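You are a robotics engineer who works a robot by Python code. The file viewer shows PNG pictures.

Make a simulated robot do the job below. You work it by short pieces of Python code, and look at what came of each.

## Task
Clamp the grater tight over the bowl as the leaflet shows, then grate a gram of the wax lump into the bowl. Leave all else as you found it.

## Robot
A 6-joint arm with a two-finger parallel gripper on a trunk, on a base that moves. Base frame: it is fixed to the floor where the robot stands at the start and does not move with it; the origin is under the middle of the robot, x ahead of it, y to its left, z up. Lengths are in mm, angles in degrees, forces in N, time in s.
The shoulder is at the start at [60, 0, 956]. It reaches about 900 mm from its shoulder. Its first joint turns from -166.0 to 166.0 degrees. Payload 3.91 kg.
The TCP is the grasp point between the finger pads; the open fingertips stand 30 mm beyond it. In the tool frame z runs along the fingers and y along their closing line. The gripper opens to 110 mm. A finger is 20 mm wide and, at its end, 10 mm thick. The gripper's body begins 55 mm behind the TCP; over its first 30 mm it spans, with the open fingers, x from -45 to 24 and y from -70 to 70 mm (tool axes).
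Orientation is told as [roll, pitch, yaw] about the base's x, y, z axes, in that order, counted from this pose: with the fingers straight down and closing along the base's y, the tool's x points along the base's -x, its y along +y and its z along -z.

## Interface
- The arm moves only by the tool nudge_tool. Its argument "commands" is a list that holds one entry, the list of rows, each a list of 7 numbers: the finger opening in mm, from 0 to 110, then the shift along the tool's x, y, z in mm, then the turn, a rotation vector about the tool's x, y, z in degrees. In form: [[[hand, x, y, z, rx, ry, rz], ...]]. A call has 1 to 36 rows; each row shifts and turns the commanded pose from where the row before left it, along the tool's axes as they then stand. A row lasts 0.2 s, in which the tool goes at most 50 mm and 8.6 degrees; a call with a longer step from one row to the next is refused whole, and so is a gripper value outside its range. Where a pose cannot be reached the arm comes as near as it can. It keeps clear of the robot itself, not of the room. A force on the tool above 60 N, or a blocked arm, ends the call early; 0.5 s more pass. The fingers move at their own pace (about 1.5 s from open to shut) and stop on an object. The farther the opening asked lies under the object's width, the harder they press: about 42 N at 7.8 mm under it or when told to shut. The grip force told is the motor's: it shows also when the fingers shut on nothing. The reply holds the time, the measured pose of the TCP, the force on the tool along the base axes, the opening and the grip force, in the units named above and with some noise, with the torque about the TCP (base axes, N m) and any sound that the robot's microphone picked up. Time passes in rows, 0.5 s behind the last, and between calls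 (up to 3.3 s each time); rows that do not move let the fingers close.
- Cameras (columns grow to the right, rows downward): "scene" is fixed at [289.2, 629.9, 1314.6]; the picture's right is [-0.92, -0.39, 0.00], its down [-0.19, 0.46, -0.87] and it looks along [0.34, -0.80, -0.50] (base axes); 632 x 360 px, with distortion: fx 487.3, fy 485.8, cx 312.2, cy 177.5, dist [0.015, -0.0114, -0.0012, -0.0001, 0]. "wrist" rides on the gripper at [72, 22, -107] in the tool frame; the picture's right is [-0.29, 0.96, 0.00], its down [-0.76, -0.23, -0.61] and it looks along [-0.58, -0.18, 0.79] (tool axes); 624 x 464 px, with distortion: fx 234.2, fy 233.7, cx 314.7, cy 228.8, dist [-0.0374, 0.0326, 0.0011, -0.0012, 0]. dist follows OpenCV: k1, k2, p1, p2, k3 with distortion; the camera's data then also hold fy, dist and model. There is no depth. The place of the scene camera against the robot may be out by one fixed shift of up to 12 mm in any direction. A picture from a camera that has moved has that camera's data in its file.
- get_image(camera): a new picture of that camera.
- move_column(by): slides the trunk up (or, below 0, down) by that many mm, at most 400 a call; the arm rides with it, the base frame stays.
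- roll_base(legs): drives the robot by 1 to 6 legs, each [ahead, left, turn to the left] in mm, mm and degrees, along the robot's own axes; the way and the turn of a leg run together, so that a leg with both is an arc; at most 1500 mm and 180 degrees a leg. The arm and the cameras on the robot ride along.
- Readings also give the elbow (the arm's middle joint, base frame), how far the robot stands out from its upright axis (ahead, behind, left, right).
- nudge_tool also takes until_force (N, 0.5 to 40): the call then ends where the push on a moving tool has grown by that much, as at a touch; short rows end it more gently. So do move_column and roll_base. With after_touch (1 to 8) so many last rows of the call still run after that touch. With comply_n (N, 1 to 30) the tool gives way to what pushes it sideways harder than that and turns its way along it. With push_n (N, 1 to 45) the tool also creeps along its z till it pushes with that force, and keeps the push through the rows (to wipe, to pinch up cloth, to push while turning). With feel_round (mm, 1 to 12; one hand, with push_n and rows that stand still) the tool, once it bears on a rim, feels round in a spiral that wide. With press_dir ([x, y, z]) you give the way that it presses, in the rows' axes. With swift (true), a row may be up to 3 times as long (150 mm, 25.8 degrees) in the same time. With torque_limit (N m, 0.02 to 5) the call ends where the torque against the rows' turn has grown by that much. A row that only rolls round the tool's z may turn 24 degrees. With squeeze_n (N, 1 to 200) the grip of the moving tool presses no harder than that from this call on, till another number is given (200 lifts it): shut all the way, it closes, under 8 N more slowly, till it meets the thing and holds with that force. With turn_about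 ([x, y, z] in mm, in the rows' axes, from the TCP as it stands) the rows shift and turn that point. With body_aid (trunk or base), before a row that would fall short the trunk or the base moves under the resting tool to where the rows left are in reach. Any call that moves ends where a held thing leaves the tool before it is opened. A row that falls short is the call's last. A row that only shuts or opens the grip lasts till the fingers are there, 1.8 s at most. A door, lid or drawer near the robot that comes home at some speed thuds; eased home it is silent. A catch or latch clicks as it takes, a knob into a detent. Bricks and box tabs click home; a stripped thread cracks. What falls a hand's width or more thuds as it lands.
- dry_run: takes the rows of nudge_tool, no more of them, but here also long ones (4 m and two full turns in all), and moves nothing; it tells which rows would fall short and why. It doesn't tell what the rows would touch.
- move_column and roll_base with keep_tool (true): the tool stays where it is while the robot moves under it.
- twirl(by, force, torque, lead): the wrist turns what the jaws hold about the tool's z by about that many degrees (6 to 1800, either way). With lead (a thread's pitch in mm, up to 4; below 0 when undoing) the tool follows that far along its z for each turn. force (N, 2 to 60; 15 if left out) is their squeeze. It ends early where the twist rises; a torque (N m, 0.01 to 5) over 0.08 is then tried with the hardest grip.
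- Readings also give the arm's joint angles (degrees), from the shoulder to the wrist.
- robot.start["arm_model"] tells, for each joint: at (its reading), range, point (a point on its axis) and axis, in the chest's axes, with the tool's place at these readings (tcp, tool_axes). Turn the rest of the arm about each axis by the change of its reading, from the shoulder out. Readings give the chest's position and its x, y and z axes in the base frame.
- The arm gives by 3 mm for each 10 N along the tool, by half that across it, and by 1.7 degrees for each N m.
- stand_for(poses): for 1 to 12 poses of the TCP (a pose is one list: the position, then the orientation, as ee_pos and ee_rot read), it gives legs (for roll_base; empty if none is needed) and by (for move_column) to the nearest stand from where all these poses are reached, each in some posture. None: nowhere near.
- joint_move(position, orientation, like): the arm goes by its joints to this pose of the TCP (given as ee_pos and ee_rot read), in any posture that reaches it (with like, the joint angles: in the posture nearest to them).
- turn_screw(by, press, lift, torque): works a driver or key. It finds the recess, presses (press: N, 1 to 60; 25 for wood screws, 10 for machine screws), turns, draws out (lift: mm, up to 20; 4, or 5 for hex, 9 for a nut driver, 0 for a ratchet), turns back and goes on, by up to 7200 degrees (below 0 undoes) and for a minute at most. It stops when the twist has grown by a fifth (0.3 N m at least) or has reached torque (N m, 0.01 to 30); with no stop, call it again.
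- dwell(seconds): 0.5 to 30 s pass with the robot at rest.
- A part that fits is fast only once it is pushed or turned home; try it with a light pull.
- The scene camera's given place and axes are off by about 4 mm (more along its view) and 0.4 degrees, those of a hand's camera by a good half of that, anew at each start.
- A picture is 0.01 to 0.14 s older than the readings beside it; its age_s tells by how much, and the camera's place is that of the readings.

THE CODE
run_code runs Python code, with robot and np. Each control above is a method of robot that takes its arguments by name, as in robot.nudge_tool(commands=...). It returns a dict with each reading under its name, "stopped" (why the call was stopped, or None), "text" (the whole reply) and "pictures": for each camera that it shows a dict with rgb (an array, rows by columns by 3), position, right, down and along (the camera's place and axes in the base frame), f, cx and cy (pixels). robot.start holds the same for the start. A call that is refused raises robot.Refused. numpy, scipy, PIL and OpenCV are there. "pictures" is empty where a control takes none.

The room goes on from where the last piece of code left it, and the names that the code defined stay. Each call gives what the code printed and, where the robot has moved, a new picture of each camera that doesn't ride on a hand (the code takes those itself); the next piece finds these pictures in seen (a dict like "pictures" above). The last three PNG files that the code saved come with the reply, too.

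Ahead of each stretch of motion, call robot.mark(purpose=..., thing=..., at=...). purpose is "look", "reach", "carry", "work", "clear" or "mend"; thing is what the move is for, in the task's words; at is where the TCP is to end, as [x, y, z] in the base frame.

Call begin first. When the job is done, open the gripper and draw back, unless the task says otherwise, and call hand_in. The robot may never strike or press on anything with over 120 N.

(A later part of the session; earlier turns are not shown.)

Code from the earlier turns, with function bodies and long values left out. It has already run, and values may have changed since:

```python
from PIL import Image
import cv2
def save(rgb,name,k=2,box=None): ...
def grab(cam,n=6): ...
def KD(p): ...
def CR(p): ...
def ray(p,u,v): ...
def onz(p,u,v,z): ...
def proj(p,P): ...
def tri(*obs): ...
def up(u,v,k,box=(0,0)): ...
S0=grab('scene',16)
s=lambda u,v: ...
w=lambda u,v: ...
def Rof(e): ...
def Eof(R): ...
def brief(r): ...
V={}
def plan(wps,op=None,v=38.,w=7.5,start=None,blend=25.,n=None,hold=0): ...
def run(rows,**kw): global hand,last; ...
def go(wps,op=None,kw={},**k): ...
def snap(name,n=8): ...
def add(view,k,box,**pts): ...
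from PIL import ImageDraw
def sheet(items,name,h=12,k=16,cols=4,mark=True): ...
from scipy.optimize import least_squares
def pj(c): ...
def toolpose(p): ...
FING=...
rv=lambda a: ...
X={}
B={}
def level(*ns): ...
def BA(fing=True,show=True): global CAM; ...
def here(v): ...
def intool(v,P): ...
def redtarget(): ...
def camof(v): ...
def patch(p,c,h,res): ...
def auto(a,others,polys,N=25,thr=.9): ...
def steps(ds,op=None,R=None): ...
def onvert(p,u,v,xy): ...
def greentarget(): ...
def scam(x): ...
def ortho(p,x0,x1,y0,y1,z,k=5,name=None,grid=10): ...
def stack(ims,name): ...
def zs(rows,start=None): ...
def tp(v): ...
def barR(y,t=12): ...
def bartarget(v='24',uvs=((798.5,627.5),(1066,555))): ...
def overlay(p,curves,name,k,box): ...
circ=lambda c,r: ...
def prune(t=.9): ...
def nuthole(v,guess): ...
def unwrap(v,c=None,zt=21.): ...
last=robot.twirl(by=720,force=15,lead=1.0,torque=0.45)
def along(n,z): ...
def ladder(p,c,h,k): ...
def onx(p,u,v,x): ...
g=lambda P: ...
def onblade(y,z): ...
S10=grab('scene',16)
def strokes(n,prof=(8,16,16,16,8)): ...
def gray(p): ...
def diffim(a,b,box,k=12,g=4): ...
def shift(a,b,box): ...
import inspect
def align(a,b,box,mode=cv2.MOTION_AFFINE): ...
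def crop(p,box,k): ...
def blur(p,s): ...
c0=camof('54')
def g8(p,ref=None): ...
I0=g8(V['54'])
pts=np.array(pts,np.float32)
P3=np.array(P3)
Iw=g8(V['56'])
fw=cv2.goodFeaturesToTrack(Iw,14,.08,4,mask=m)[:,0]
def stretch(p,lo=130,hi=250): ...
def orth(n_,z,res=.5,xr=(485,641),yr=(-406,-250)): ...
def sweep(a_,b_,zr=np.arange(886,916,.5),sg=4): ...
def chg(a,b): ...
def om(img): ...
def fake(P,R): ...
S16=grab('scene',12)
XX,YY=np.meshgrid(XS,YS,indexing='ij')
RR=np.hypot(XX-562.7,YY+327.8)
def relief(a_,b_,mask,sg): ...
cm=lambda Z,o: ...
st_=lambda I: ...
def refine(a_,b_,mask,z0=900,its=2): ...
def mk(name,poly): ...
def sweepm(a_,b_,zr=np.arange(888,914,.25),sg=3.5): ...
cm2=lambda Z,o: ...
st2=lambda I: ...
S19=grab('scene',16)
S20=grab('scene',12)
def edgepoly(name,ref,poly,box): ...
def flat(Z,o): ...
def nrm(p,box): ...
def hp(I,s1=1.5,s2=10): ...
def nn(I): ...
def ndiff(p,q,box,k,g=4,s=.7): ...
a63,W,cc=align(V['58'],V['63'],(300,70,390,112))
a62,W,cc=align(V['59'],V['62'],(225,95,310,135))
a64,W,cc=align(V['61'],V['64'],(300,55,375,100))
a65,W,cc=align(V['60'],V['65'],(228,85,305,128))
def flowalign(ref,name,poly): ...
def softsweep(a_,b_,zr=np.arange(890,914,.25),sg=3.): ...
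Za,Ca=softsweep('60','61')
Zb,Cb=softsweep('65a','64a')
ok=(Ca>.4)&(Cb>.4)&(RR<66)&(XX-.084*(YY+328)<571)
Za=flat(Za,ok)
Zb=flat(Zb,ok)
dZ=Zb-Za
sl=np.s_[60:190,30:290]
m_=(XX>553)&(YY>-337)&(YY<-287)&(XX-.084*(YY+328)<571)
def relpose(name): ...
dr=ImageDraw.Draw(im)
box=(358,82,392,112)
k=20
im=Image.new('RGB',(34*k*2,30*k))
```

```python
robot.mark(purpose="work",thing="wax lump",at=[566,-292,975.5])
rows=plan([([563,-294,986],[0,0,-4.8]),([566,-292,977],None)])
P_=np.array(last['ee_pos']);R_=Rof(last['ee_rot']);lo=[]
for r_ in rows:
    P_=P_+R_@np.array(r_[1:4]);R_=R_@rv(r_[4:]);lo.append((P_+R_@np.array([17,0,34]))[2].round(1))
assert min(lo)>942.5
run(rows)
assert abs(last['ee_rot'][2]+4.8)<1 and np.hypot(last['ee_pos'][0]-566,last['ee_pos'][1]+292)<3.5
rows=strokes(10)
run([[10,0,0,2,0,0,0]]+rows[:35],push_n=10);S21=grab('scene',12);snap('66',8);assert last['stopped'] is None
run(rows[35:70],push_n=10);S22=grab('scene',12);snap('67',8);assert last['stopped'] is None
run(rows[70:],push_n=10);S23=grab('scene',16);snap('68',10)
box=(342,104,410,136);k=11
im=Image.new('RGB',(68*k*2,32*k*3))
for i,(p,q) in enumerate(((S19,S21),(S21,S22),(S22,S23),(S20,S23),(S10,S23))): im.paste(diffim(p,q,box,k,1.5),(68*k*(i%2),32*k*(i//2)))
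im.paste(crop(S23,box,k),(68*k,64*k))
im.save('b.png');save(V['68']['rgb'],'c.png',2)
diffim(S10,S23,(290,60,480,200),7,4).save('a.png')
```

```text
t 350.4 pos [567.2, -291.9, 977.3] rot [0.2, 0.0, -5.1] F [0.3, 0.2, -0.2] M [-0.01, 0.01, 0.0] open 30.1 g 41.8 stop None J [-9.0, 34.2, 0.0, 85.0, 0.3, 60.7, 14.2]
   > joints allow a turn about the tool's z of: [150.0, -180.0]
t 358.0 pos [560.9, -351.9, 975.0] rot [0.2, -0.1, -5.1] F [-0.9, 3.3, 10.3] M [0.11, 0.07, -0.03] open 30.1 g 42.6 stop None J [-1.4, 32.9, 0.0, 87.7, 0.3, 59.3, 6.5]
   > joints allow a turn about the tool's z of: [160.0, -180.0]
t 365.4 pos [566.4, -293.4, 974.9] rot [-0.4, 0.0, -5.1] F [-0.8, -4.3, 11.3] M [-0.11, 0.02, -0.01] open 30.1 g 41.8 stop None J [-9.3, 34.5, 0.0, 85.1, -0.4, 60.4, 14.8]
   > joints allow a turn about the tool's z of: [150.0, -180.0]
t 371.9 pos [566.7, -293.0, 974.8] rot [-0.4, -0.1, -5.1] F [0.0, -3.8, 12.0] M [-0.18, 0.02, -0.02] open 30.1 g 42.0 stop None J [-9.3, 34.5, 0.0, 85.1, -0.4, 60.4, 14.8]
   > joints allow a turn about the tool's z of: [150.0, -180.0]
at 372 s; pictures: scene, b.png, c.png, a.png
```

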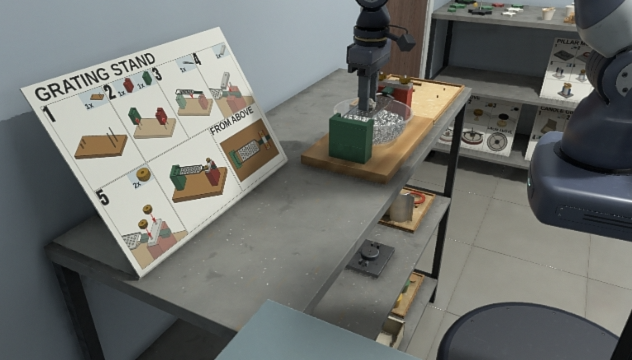

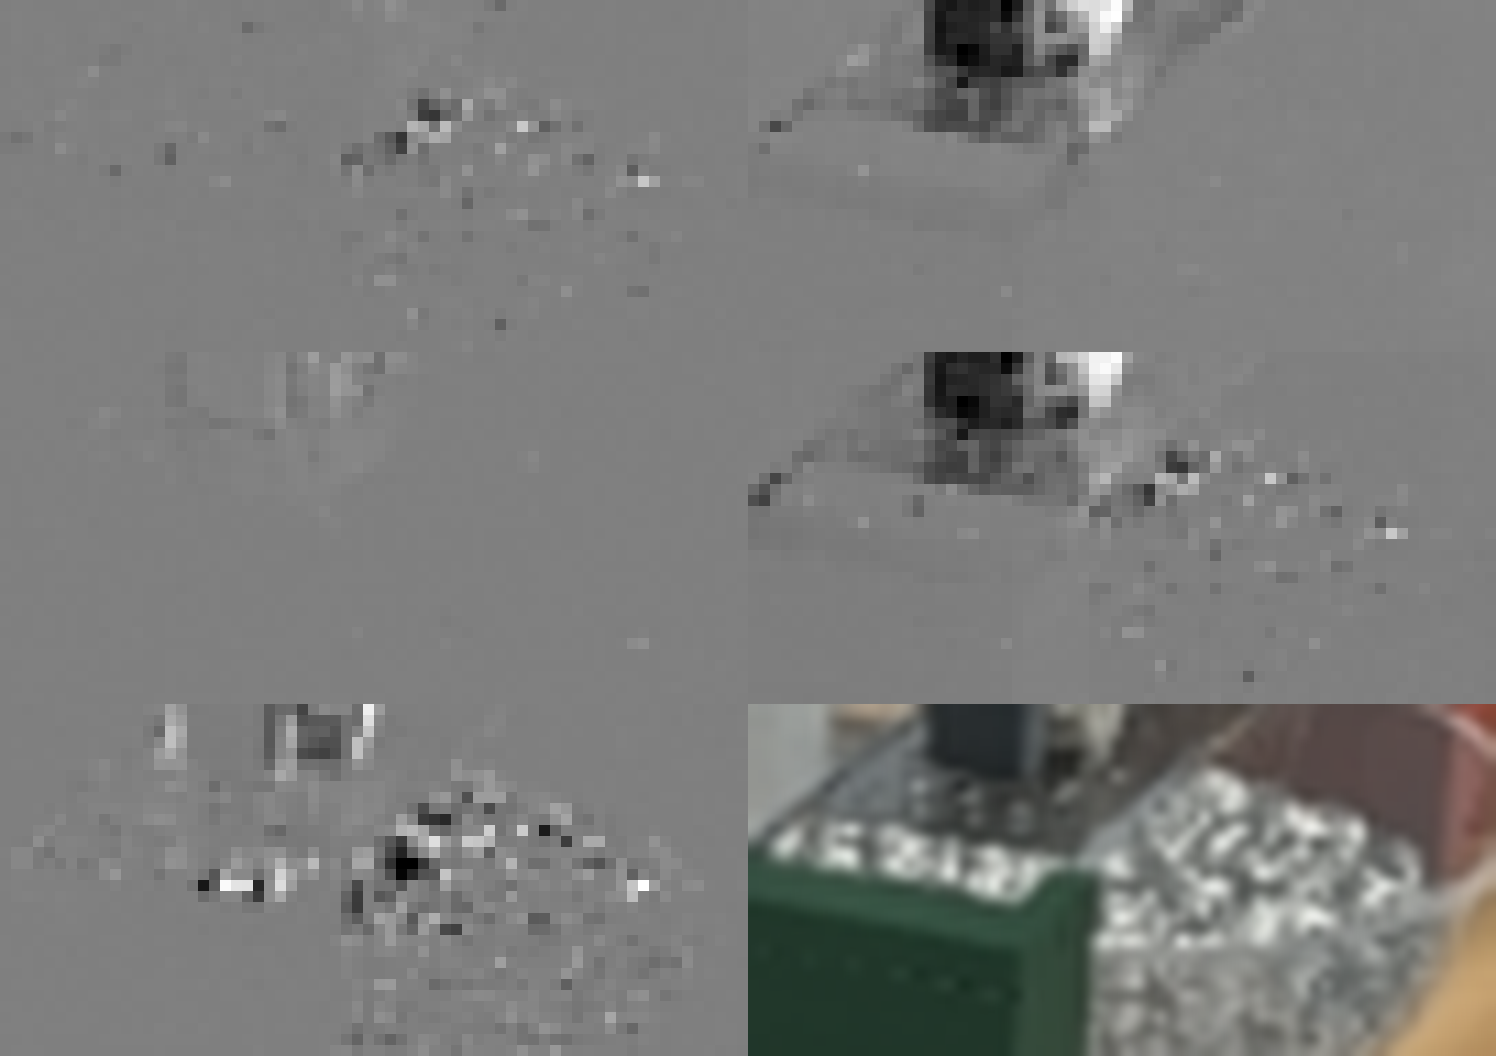

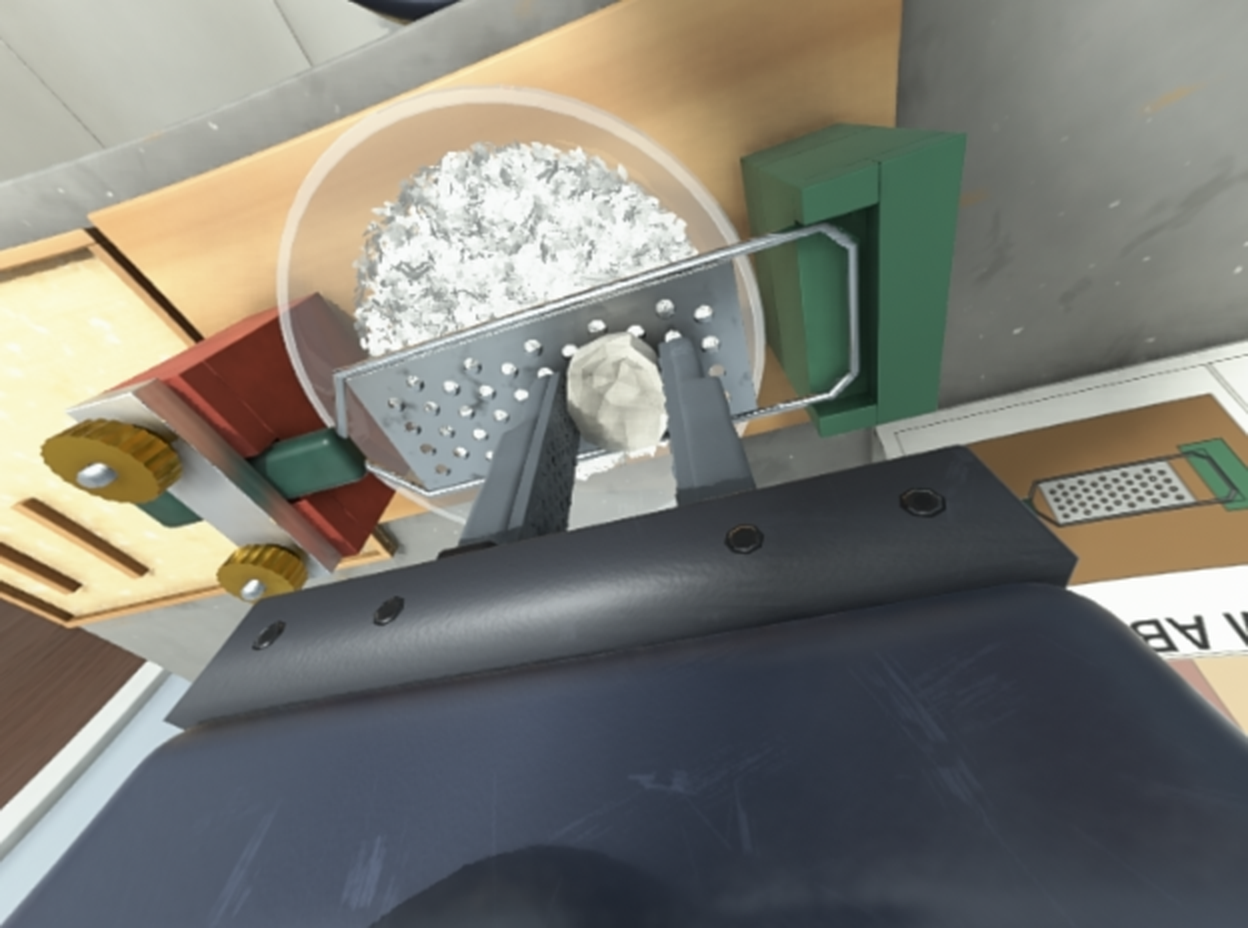

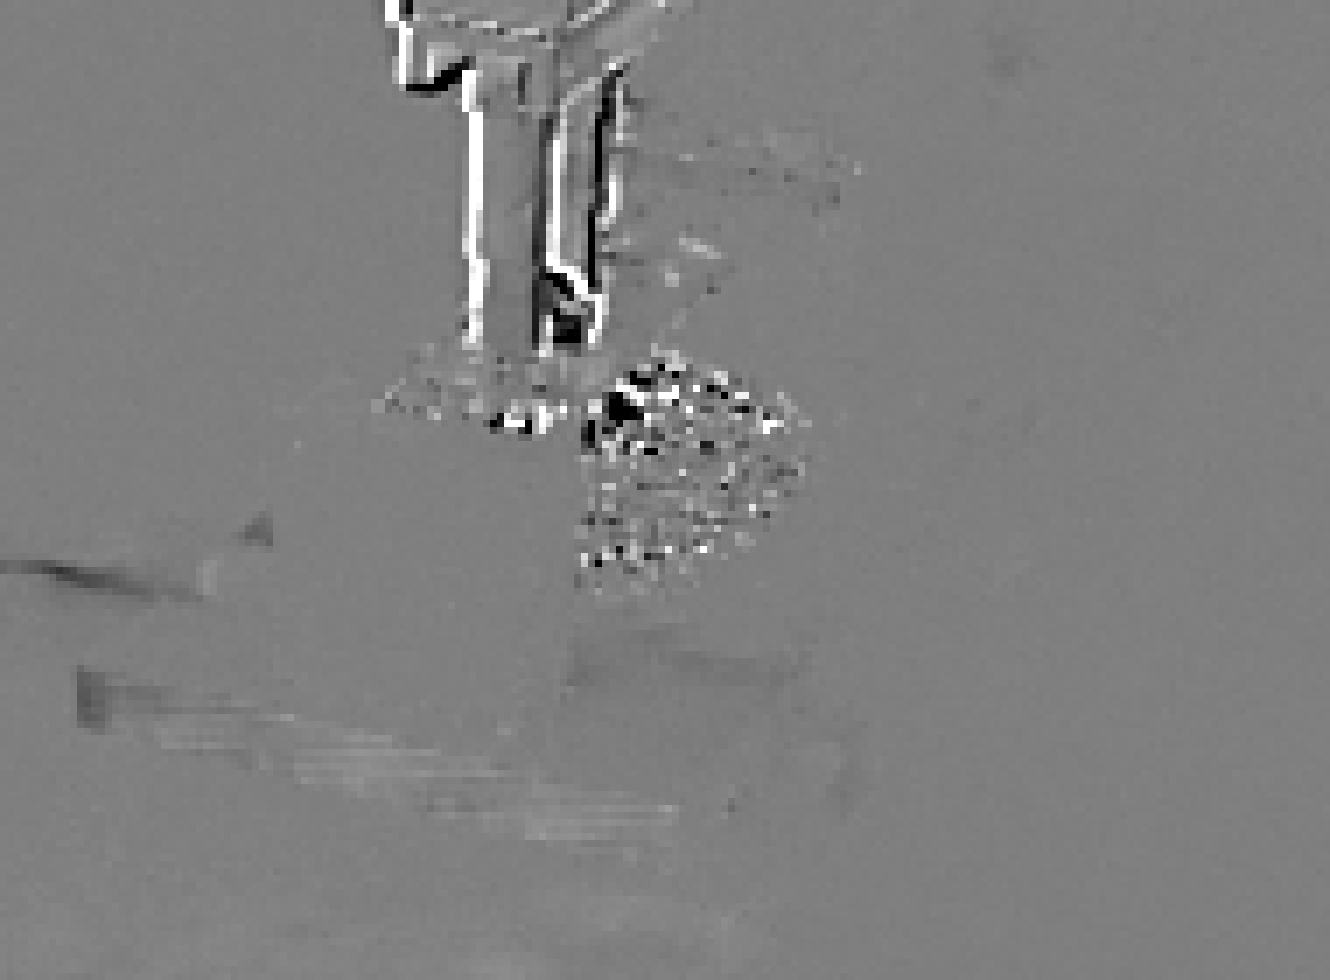

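```python
for n_ in ('59','62','67','68'): print(n_,relpose(n_),V[n_]['r']['contact_force'],V[n_]['r']['moment'])
for n_ in ('59','62','67','68','58','63','66'):
    q,_,_=cv2.calcOpticalFlowPyrLK(Iw,g8(V[n_],V['56']),fw,None,winSize=(7,7),maxLevel=0,criteria=(3,60,1e-4));print(n_,np.median(q-fw,0).round(2))
wb2=(290,172,324,215)
print('62->67',shift(V['62'],V['67'],wb2),'67->68',shift(V['67'],V['68'],wb2),'63->66',shift(V['63'],V['66'],wb2),'59->62',shift(V['59'],V['62'],wb2),'58->63',shift(V['58'],V['63'],wb2))
for n_ in ('49','50','51','52','53','54'):
    if n_ in V: print(n_,V[n_]['r']['ee_pos'],V[n_]['r']['ee_rot'],V[n_]['r']['contact_force'],V[n_]['r']['opening'],(here(n_) if n_ in B else None))
print(FING)
r=robot.dwell(seconds=1);print(r['text'])
box=(350,98,382,120);k=22
im=Image.new('RGB',(32*k*2,22*k));im.paste(crop(S10,box,k),(0,0));im.paste(crop(S23,box,k),(32*k,0));im=im.point(lambda x:min(255,int(x*1.8)));im.save('b.png')
```

```text
59 (array([-0.65, -0.73, -1.2 ]), array([-0.12,  0.13, -0.  ]), np.float64(0.095)) [-0.4, -2.7, 9.3] [-0.09, 0.02, -0.01]
62 (array([-3.35, -3.18, -1.35]), array([-0.22, -0.22,  0.04]), np.float64(0.148)) [0.6, -3.6, 11.3] [-0.12, 0.02, 0.0]
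67 (array([-1.18, -4.05, -1.57]), array([-0.5 ,  0.01, -0.34]), np.float64(0.122)) [-0.8, -4.3, 11.3] [-0.11, 0.02, -0.01]
68 (array([-0.87, -3.69, -1.66]), array([-0.43, -0.03, -0.31]), np.float64(0.121)) [0.0, -3.8, 12.0] [-0.18, 0.02, -0.02]
59 [0.47 0.67]
62 [0.72 0.73]
67 [0.8  0.95]
68 [0.81 0.97]
58 [0.11 0.62]
63 [0.37 0.93]
66 [0.36 1.05]
62->67 [0.06, 0.344] 67->68 [-0.009, 0.043] 63->66 [0.051, 0.026] 59->62 [0.068, 0.099] 58->63 [0.087, 0.431]
49 [561.7, -126.0, 925.2] [0.1, -0.1, 3.1] [0.4, 0.1, -0.5] 43.3 (array([ 561.08, -126.48,  925.53]), array([ 0.09, -0.09,  3.15]))
50 [563.0, -127.0, 875.1] [0.4, -0.2, 11.1] [-0.6, -1.1, -0.4] 43.3 (array([ 562.61, -126.23,  874.32]), array([ 0.39, -0.15, 11.05]))
51 [563.2, -127.3, 875.3] [0.4, -0.1, 11.1] [-0.5, -0.1, -0.3] 31.2 (array([ 562.85, -126.61,  874.45]), array([ 0.36, -0.07, 11.06]))
52 [565.3, -288.6, 982.5] [-0.3, 0.0, -4.8] [-0.6, -0.5, -0.2] 30.9 None
53 [568.2, -290.0, 977.4] [0.1, 0.3, -4.7] [0.3, -0.2, 0.9] 30.9 None
54 [568.2, -289.9, 977.1] [0.1, 0.0, -4.8] [-0.7, -1.0, 8.5] 30.9 None
[((1, -1), 110.1, (223.70833333333331, 202.04166666666666)), ((-1, -1), 110.1, (237.875, 224.375)), ((1, 1), 110.1, (396.375, 153.54166666666666)), ((-1, 1), 110.1, (399.2083333333333, 184.125))]
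clock: 372.9
ee_pos: [566.6, -292.3, 974.9]
ee_rot: [-0.3, -0.1, -5.1]
contact_force: [0.1, -3.4, 10.2]
mean force: [-0.55, -3.53, 10.98]
moment: [-0.16, 0.04, 0.03]
opening: 30.1
grasp_force: 41.8
joint angles: [-9.3, 34.5, 0.0, 85.1, -0.3, 60.4, 14.8]
elbow: [292.7, -334.0, 1371.8]
trunk travel left (down, up): [-496.0, 94.0]
robot x, y, heading: [53.0, -369.8, 0.0]
stands out: [561.0, 296.0, 296.0, 296.0]
chest position: [54.2, -367.8, 1056.5]
chest axes: [[1.0, 0.0041, -0.0002], [-0.0041, 1.0, -0.0003], [0.0002, 0.0003, 1.0]]
at 373 s; pictures: scene, b.png
```

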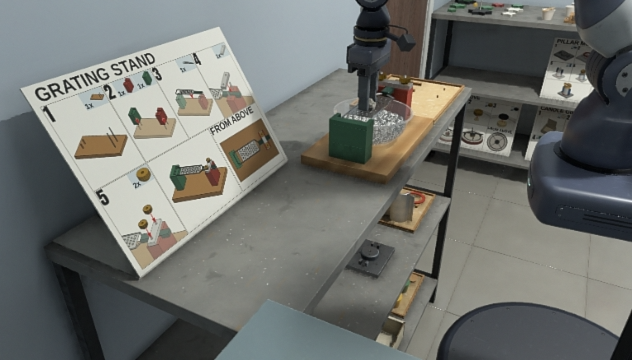

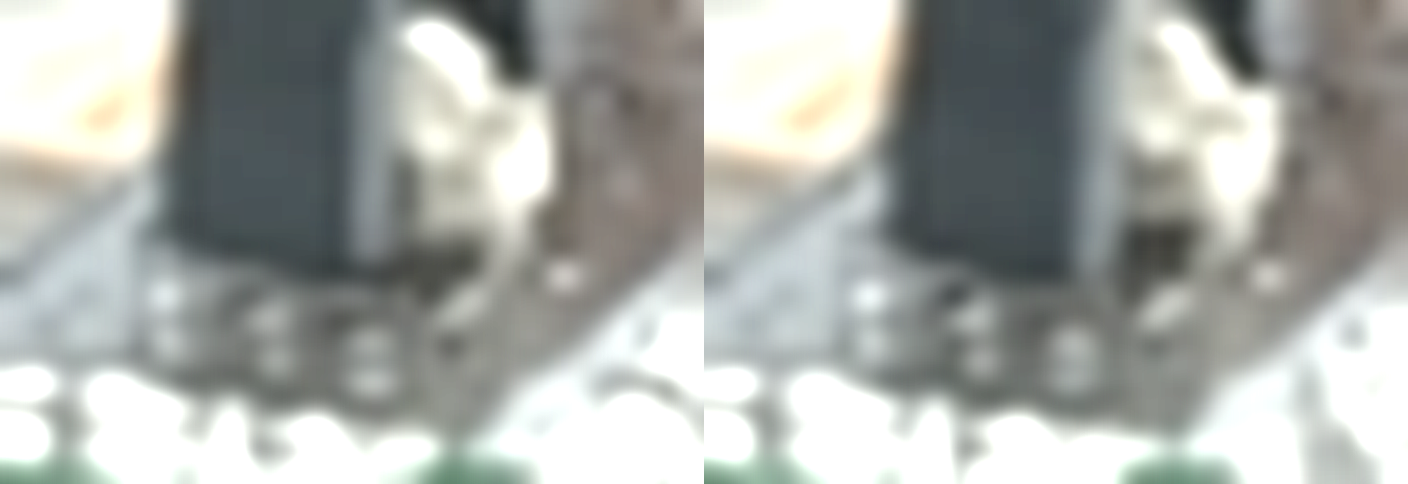

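```python
for n_ in V:
    r_=V[n_].get('r')
    if r_ and n_.isdigit() and int(n_)<53: print(n_,r_['ee_pos'],r_['ee_rot'],r_['contact_force'],r_['opening'])
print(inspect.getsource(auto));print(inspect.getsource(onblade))
print({k_:np.round(v_,1).tolist() for k_,v_ in X.items() if not str(k_)[-1].isdigit() or v_[2]<844}.__repr__()[:3500])
```

```text
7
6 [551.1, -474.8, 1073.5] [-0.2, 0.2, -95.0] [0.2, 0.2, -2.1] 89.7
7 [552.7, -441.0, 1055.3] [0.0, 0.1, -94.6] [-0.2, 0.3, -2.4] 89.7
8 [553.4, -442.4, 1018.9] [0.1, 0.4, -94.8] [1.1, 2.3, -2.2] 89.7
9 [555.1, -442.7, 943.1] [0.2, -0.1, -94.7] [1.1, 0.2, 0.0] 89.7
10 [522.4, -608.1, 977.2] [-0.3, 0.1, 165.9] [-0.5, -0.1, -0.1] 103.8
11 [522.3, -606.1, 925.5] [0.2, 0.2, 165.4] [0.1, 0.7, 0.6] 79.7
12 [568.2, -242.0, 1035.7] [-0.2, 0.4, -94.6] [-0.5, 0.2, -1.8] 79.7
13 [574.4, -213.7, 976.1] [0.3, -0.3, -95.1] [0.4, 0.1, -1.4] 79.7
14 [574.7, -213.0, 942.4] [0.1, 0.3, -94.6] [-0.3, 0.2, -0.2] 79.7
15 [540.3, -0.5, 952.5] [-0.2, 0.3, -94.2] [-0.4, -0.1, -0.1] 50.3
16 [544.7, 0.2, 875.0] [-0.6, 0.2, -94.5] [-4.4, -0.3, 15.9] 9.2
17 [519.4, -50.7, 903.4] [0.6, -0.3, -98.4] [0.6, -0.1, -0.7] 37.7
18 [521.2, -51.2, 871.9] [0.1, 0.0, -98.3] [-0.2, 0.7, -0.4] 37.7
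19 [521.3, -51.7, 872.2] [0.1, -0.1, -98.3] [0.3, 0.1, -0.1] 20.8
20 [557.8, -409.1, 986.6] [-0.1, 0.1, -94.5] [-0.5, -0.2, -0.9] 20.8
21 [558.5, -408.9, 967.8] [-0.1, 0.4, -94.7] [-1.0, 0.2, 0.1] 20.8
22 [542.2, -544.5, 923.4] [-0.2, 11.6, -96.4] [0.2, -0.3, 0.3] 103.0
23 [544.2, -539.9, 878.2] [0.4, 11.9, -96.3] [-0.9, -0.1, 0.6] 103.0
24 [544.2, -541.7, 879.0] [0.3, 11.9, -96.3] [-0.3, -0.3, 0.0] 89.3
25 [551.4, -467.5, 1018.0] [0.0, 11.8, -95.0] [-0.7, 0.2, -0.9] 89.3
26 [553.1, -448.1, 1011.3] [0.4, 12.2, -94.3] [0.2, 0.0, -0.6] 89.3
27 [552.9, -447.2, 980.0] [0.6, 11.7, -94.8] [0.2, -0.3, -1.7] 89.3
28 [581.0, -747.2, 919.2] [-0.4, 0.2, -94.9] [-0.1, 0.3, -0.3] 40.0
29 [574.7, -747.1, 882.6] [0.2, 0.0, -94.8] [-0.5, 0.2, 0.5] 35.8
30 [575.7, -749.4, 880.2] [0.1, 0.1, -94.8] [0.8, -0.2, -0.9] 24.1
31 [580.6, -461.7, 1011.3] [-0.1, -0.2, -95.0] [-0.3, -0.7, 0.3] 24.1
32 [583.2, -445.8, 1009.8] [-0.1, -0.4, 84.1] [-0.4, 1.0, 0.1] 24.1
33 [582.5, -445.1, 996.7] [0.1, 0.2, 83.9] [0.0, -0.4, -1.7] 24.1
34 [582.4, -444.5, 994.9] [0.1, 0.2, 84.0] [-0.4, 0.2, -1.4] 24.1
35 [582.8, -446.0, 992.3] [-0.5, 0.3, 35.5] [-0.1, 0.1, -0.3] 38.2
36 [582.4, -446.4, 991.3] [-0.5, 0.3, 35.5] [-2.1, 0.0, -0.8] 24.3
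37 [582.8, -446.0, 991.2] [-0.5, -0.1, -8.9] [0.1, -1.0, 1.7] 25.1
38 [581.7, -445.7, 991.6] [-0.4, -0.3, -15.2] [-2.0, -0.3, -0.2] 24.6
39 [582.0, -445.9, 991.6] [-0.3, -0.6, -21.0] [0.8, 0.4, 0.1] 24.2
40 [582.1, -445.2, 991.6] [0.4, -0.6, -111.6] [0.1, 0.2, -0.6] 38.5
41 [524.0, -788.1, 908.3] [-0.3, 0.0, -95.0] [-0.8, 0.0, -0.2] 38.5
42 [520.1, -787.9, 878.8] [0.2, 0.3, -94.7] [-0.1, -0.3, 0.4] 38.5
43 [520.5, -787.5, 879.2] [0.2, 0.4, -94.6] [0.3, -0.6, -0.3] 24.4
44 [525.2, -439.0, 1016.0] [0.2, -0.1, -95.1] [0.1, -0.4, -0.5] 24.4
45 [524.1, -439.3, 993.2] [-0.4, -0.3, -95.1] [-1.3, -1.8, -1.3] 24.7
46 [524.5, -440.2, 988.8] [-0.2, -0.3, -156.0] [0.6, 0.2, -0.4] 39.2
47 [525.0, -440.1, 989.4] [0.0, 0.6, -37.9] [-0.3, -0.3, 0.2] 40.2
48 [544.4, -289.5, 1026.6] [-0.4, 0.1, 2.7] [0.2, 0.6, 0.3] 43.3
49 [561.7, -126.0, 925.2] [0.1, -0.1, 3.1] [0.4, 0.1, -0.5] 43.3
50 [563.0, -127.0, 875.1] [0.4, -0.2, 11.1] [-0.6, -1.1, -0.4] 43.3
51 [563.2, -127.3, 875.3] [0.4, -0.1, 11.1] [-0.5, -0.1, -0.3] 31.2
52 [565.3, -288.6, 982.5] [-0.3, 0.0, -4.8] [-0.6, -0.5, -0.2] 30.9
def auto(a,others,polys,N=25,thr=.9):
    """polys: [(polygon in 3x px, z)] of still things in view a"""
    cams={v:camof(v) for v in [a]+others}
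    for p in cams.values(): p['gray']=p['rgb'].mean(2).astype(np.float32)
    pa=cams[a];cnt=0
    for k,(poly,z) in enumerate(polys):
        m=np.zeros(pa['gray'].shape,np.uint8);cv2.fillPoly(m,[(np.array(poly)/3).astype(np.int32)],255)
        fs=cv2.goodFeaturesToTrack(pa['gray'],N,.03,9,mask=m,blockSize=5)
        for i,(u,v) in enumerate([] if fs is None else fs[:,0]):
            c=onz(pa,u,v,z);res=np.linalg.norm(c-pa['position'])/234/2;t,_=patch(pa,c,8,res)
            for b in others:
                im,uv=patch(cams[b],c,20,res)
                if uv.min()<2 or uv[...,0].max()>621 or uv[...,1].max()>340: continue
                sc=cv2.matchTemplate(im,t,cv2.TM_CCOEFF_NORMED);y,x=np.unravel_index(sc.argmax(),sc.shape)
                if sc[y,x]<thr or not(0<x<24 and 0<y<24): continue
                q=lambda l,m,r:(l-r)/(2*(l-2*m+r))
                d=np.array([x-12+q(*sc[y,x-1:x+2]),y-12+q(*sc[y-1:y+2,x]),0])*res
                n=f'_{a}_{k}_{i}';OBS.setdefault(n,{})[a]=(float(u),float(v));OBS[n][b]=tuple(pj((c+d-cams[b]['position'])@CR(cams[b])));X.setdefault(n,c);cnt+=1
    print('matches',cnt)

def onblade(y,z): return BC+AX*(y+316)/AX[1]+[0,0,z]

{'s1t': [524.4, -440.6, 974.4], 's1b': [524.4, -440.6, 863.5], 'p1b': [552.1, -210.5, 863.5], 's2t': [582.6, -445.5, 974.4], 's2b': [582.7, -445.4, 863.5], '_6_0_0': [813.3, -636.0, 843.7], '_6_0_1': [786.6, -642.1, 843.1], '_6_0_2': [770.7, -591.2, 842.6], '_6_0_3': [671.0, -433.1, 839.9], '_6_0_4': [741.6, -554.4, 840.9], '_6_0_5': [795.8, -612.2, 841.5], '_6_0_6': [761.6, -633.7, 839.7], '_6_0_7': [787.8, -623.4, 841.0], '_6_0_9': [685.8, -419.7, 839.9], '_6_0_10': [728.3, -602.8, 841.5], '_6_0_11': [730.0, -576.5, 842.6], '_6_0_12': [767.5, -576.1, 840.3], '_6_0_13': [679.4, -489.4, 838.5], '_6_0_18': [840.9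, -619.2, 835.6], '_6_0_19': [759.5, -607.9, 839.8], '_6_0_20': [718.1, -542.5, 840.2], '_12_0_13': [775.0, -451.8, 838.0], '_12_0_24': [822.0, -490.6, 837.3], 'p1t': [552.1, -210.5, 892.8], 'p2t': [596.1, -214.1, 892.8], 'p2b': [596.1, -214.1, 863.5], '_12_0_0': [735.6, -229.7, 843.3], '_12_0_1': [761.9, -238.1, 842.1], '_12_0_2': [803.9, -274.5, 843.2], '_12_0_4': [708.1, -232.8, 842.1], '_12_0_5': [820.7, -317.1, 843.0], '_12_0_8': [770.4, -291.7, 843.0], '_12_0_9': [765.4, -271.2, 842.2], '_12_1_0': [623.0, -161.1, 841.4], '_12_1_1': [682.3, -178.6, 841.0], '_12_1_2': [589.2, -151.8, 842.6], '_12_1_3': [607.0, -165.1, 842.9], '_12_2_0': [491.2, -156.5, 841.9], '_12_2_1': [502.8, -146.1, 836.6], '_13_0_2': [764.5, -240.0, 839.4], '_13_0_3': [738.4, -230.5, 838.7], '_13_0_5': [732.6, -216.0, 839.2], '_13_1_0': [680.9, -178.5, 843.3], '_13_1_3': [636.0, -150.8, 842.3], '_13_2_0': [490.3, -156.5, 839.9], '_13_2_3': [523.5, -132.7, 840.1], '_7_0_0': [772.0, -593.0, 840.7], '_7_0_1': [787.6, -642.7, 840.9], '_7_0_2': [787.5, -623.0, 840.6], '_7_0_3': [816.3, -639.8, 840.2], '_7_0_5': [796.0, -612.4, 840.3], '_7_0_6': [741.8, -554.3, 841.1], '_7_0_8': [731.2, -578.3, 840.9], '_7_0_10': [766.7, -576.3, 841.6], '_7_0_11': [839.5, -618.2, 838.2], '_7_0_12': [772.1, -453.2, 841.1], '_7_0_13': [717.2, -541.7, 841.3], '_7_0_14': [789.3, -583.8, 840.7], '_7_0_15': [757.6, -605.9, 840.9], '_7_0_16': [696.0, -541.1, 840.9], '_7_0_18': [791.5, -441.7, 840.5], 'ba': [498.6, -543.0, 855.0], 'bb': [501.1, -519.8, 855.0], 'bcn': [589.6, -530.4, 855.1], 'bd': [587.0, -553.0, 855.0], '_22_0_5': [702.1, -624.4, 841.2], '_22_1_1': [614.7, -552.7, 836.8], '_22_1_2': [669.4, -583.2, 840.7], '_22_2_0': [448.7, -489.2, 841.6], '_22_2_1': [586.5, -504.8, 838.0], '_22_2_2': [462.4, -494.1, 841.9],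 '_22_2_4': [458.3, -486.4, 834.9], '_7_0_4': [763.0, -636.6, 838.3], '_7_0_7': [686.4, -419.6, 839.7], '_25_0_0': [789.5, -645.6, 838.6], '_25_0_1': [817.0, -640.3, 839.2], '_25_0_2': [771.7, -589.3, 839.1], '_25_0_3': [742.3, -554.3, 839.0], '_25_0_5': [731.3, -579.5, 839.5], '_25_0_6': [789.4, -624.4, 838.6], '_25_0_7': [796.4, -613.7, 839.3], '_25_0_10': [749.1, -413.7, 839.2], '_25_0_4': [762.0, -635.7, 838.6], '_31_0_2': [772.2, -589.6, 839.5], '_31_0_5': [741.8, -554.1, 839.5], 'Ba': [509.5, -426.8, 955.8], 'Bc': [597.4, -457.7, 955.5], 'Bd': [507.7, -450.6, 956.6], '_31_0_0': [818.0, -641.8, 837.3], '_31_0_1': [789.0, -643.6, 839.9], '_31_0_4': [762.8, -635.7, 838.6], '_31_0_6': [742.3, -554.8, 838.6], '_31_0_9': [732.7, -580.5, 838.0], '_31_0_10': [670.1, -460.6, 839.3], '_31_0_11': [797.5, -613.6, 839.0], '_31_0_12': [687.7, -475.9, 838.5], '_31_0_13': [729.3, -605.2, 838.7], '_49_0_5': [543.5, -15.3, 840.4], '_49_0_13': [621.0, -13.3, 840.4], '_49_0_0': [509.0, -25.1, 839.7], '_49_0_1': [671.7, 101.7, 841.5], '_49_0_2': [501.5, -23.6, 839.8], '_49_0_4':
at 373 s; pictures: none, as the robot has not moved
```

```python
robot.mark(purpose="carry",thing="wax lump",at=[562.8,-123.5,873.5])
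start=([566.9,-291.8,972.5],[0,0,-5.1])
rows=plan([([566,-287,1003],None),([562.8,-122,1000],[0,0,11]),([562.8,-123.5,881],None)],start=start,blend=28)
Zs=zs(rows,start);print(Zs.round(0).tolist())
assert all(z>990 for x,y,z in Zs if -262<y<-160) and all(y>-128 for x,y,z in Zs[5:] if z<930)
run(rows);assert last['stopped'] is None
snap('69',4)
run(steps([[0,0,-3]]*2+[[0,0,-1]]*4),until_force=2.5)
snap('70',6);save(V['70']['rgb'],'c.png',2)
```

```text
[[567.0, -290.0, 984.0], [566.0, -278.0, 997.0], [565.0, -248.0, 1002.0], [565.0, -213.0, 1002.0], [564.0, -178.0, 1001.0], [563.0, -144.0, 1000.0], [563.0, -124.0, 984.0], [563.0, -123.0, 951.0], [563.0, -123.0, 916.0], [563.0, -123.0, 893.0], [563.0, -124.0, 881.0]]
t 376.0 pos [561.0, -123.8, 883.3] rot [-0.1, -0.2, 11.0] F [-0.3, 0.0, 0.4] M [0.01, -0.02, -0.02] open 30.1 g 42.2 stop None J [-28.3, 49.6, 0.0, 77.5, -0.1, 52.7, 17.6]
   > joints allow a turn about the tool's z of: [150.0, -190.0]
t 377.8 pos [562.4, -124.7, 872.7] rot [-0.1, -0.2, 11.0] F [0.2, -0.1, -0.1] M [0.04, 0.0, 0.0] open 30.1 g 41.8 stop stopped in row 6: the force on the tool changed by as much as was asked; the commanded pose now lies on the row's line, as far along as the tool got J [-28.2, 50.8, 0.0, 77.3, -0.1, 51.7, 17.6]
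   > joints allow a turn about the tool's z of: [150.0, -190.0]
   > stopped in row 6: the force on the tool changed by as much as was asked; the commanded pose now lies on the row's line, as far along as the tool got
at 378 s; pictures: scene, c.png
```

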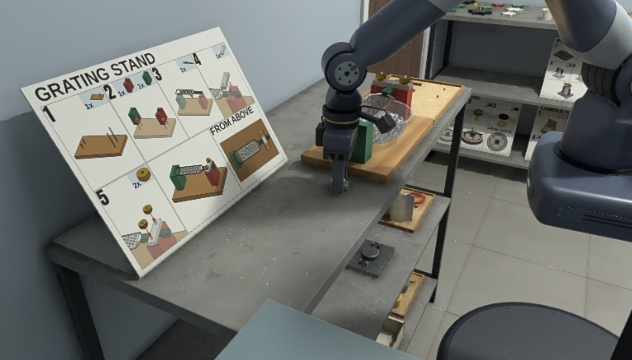

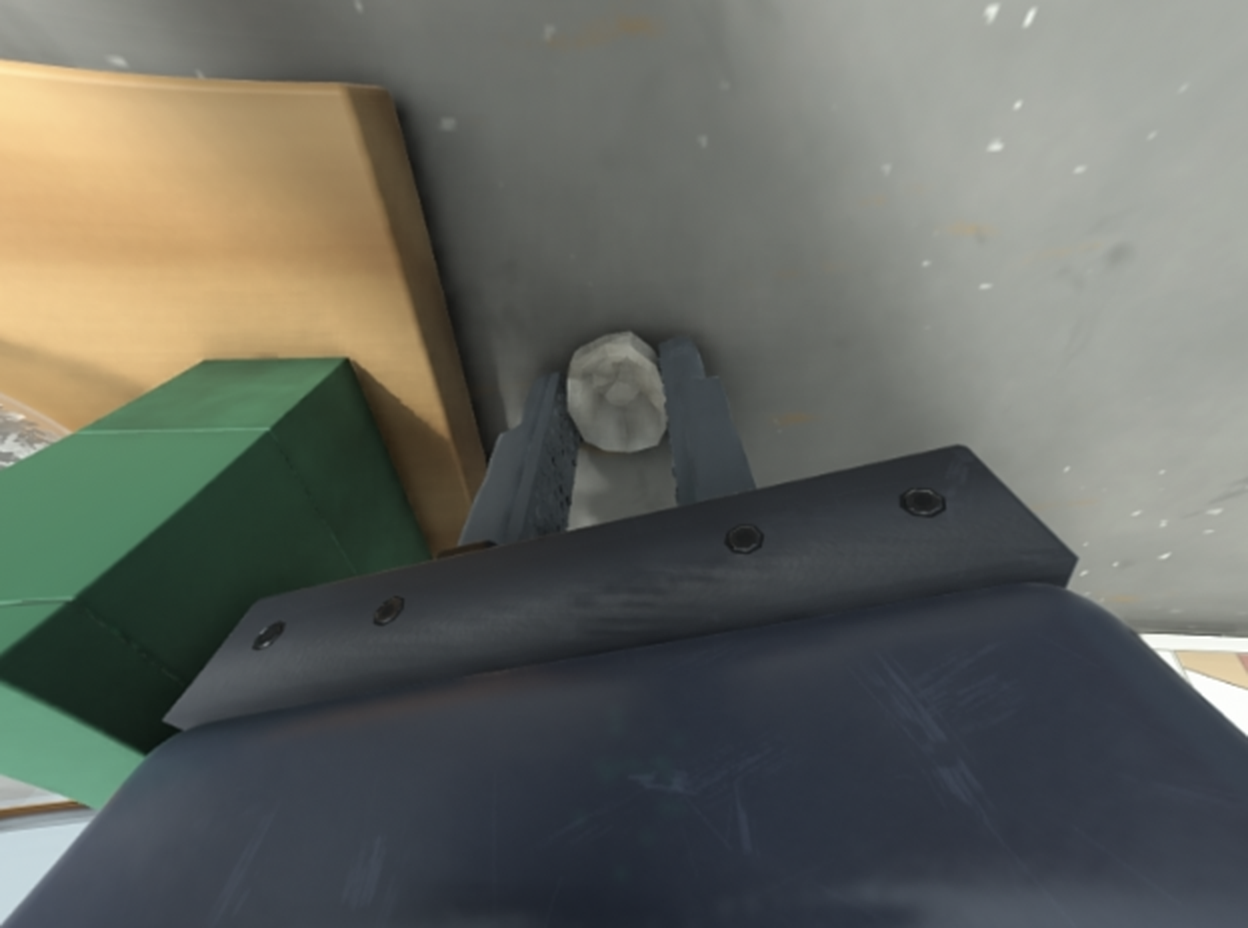

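```python
robot.mark(purpose="clear",thing="wax lump",at=[500,-215,1090])
rows=[[44,0,0,0,0,0,0]]+plan([([562.4,-123.5,1005],None),([500,-215,1090],[0,0,0])],op=44,blend=30)
print(zs(rows).round(0).tolist())
run(rows)
snap('71',8);S24=grab('scene',10)
save(V['71']['rgb'],'a.png',2.4);save(S24['rgb'],'b.png',5,(280,55,490,215))
p0=S0 if isinstance(S0,dict) else dict(rgb=np.asarray(S0,float))
save(np.vstack([p0['rgb'],S24['rgb']]),'c.png',1.8)
```

```text
[[562.0, -125.0, 873.0], [562.0, -125.0, 884.0], [562.0, -124.0, 907.0], [562.0, -124.0, 941.0], [562.0, -124.0, 975.0], [558.0, -130.0, 1005.0], [546.0, -148.0, 1028.0], [530.0, -170.0, 1049.0], [515.0, -193.0, 1069.0], [505.0, -208.0, 1083.0], [500.0, -215.0, 1090.0]]
t 380.7 pos [501.4, -213.9, 1093.4] rot [0.0, 0.1, -0.1] F [0.9, 0.6, 0.1] M [0.01, 0.04, 0.03] open 44.1 g 0.1 stop None J [-21.2, 20.2, 0.0, 83.8, 0.1, 76.1, 21.6]
   > joints allow a turn about the tool's z of: [150.0, -190.0]
at 381 s; pictures: scene, a.png, b.png, c.png
```

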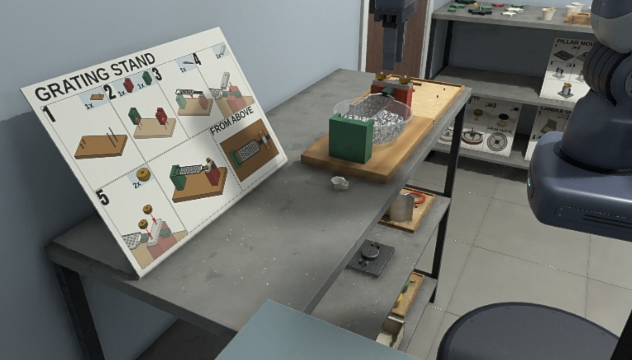

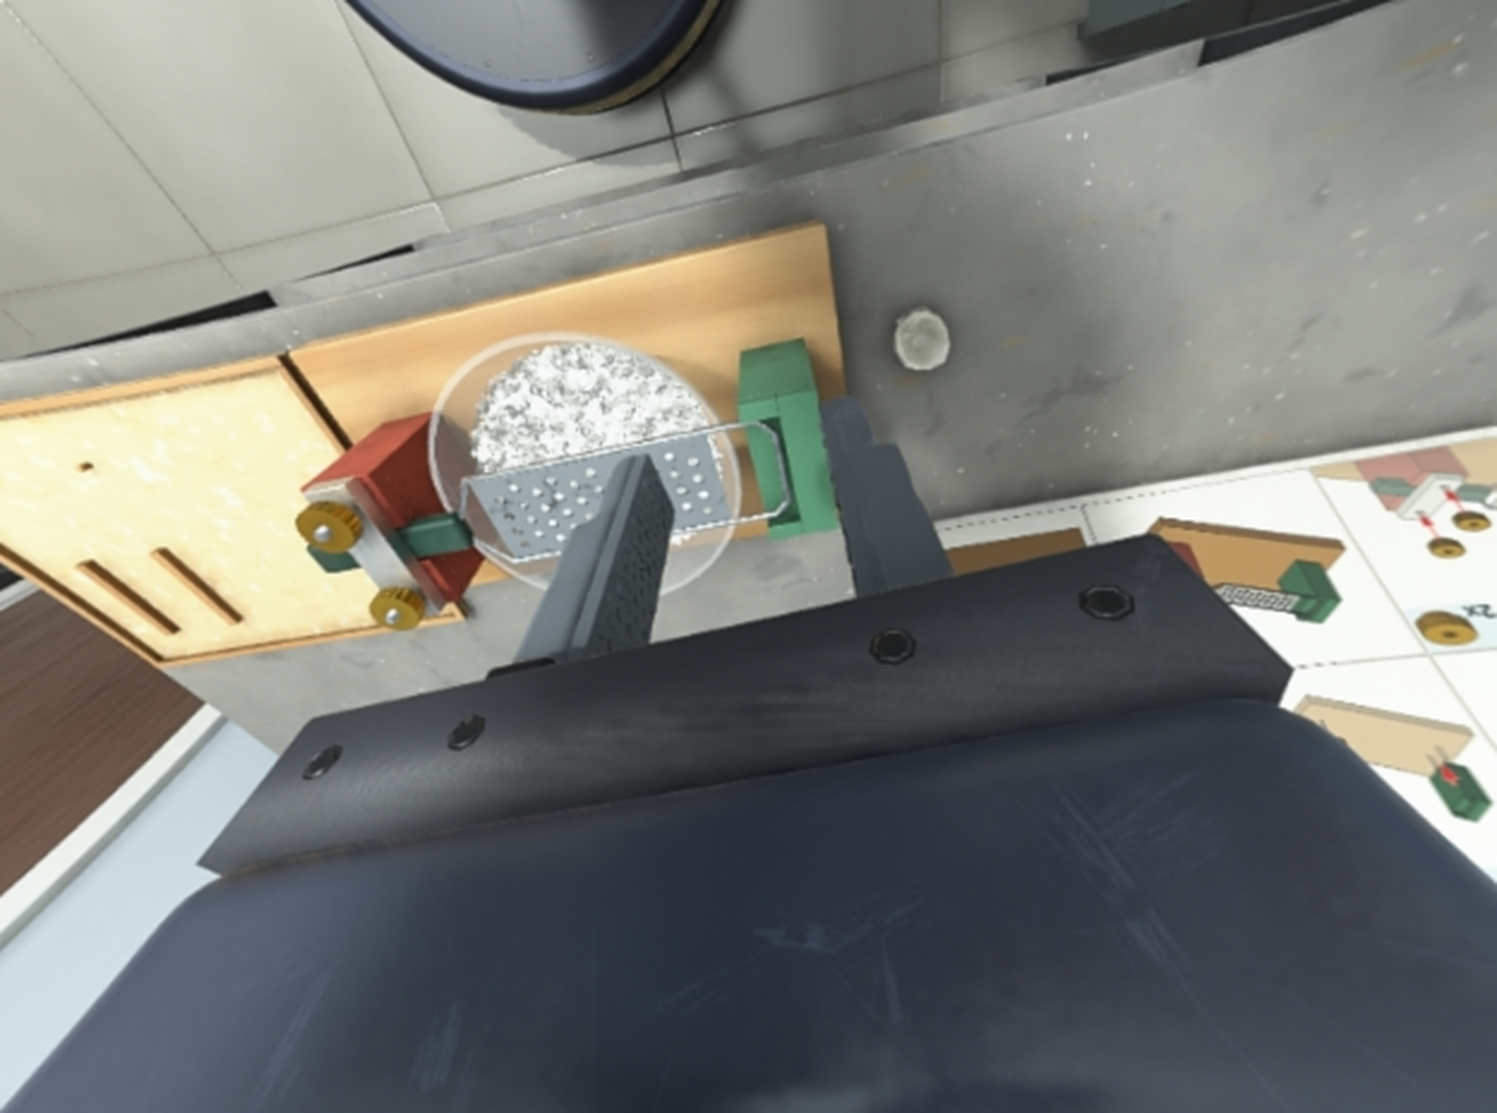

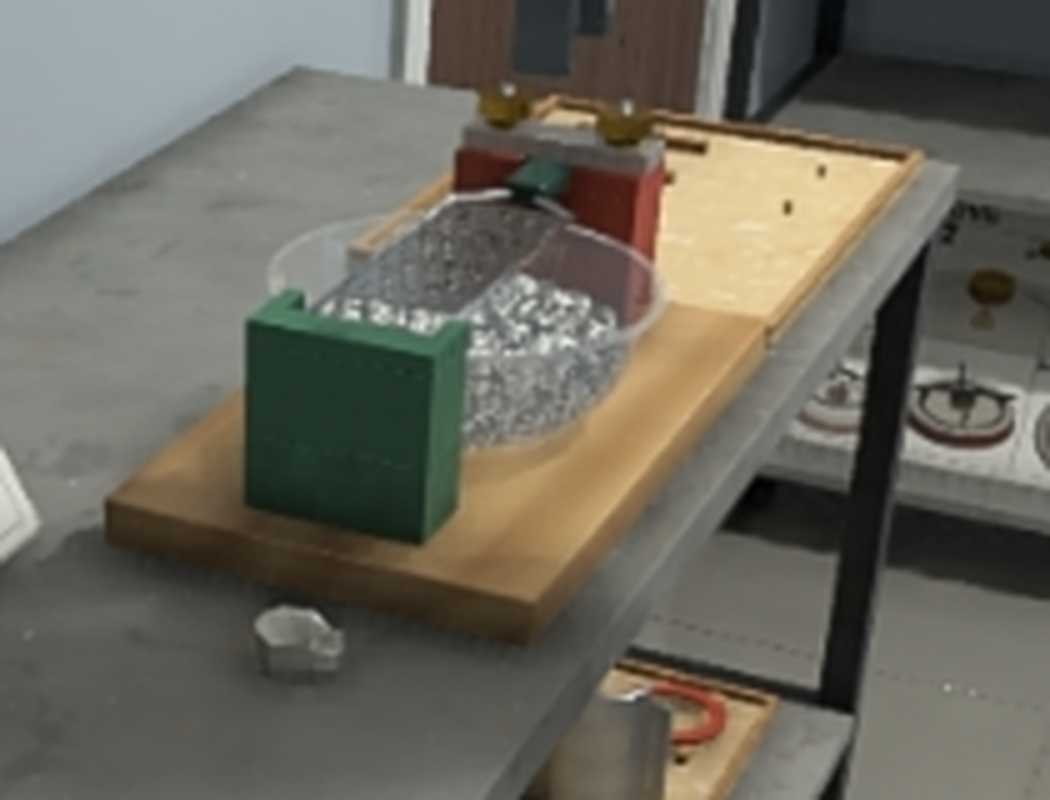

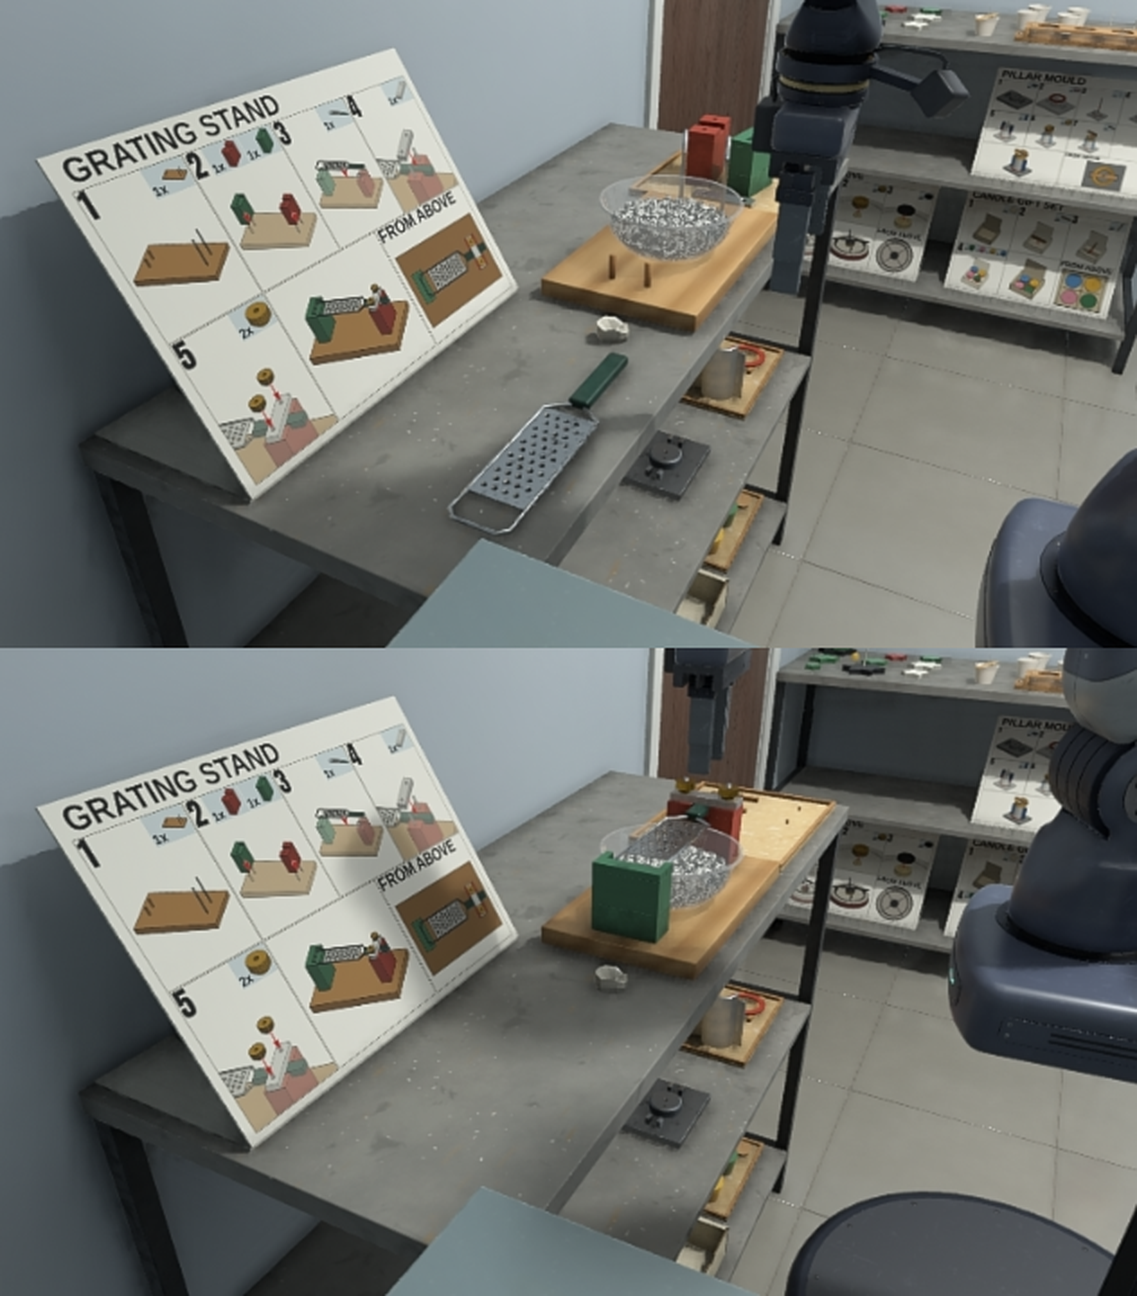

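Request:
hand_in()

```text
Handed in.
```

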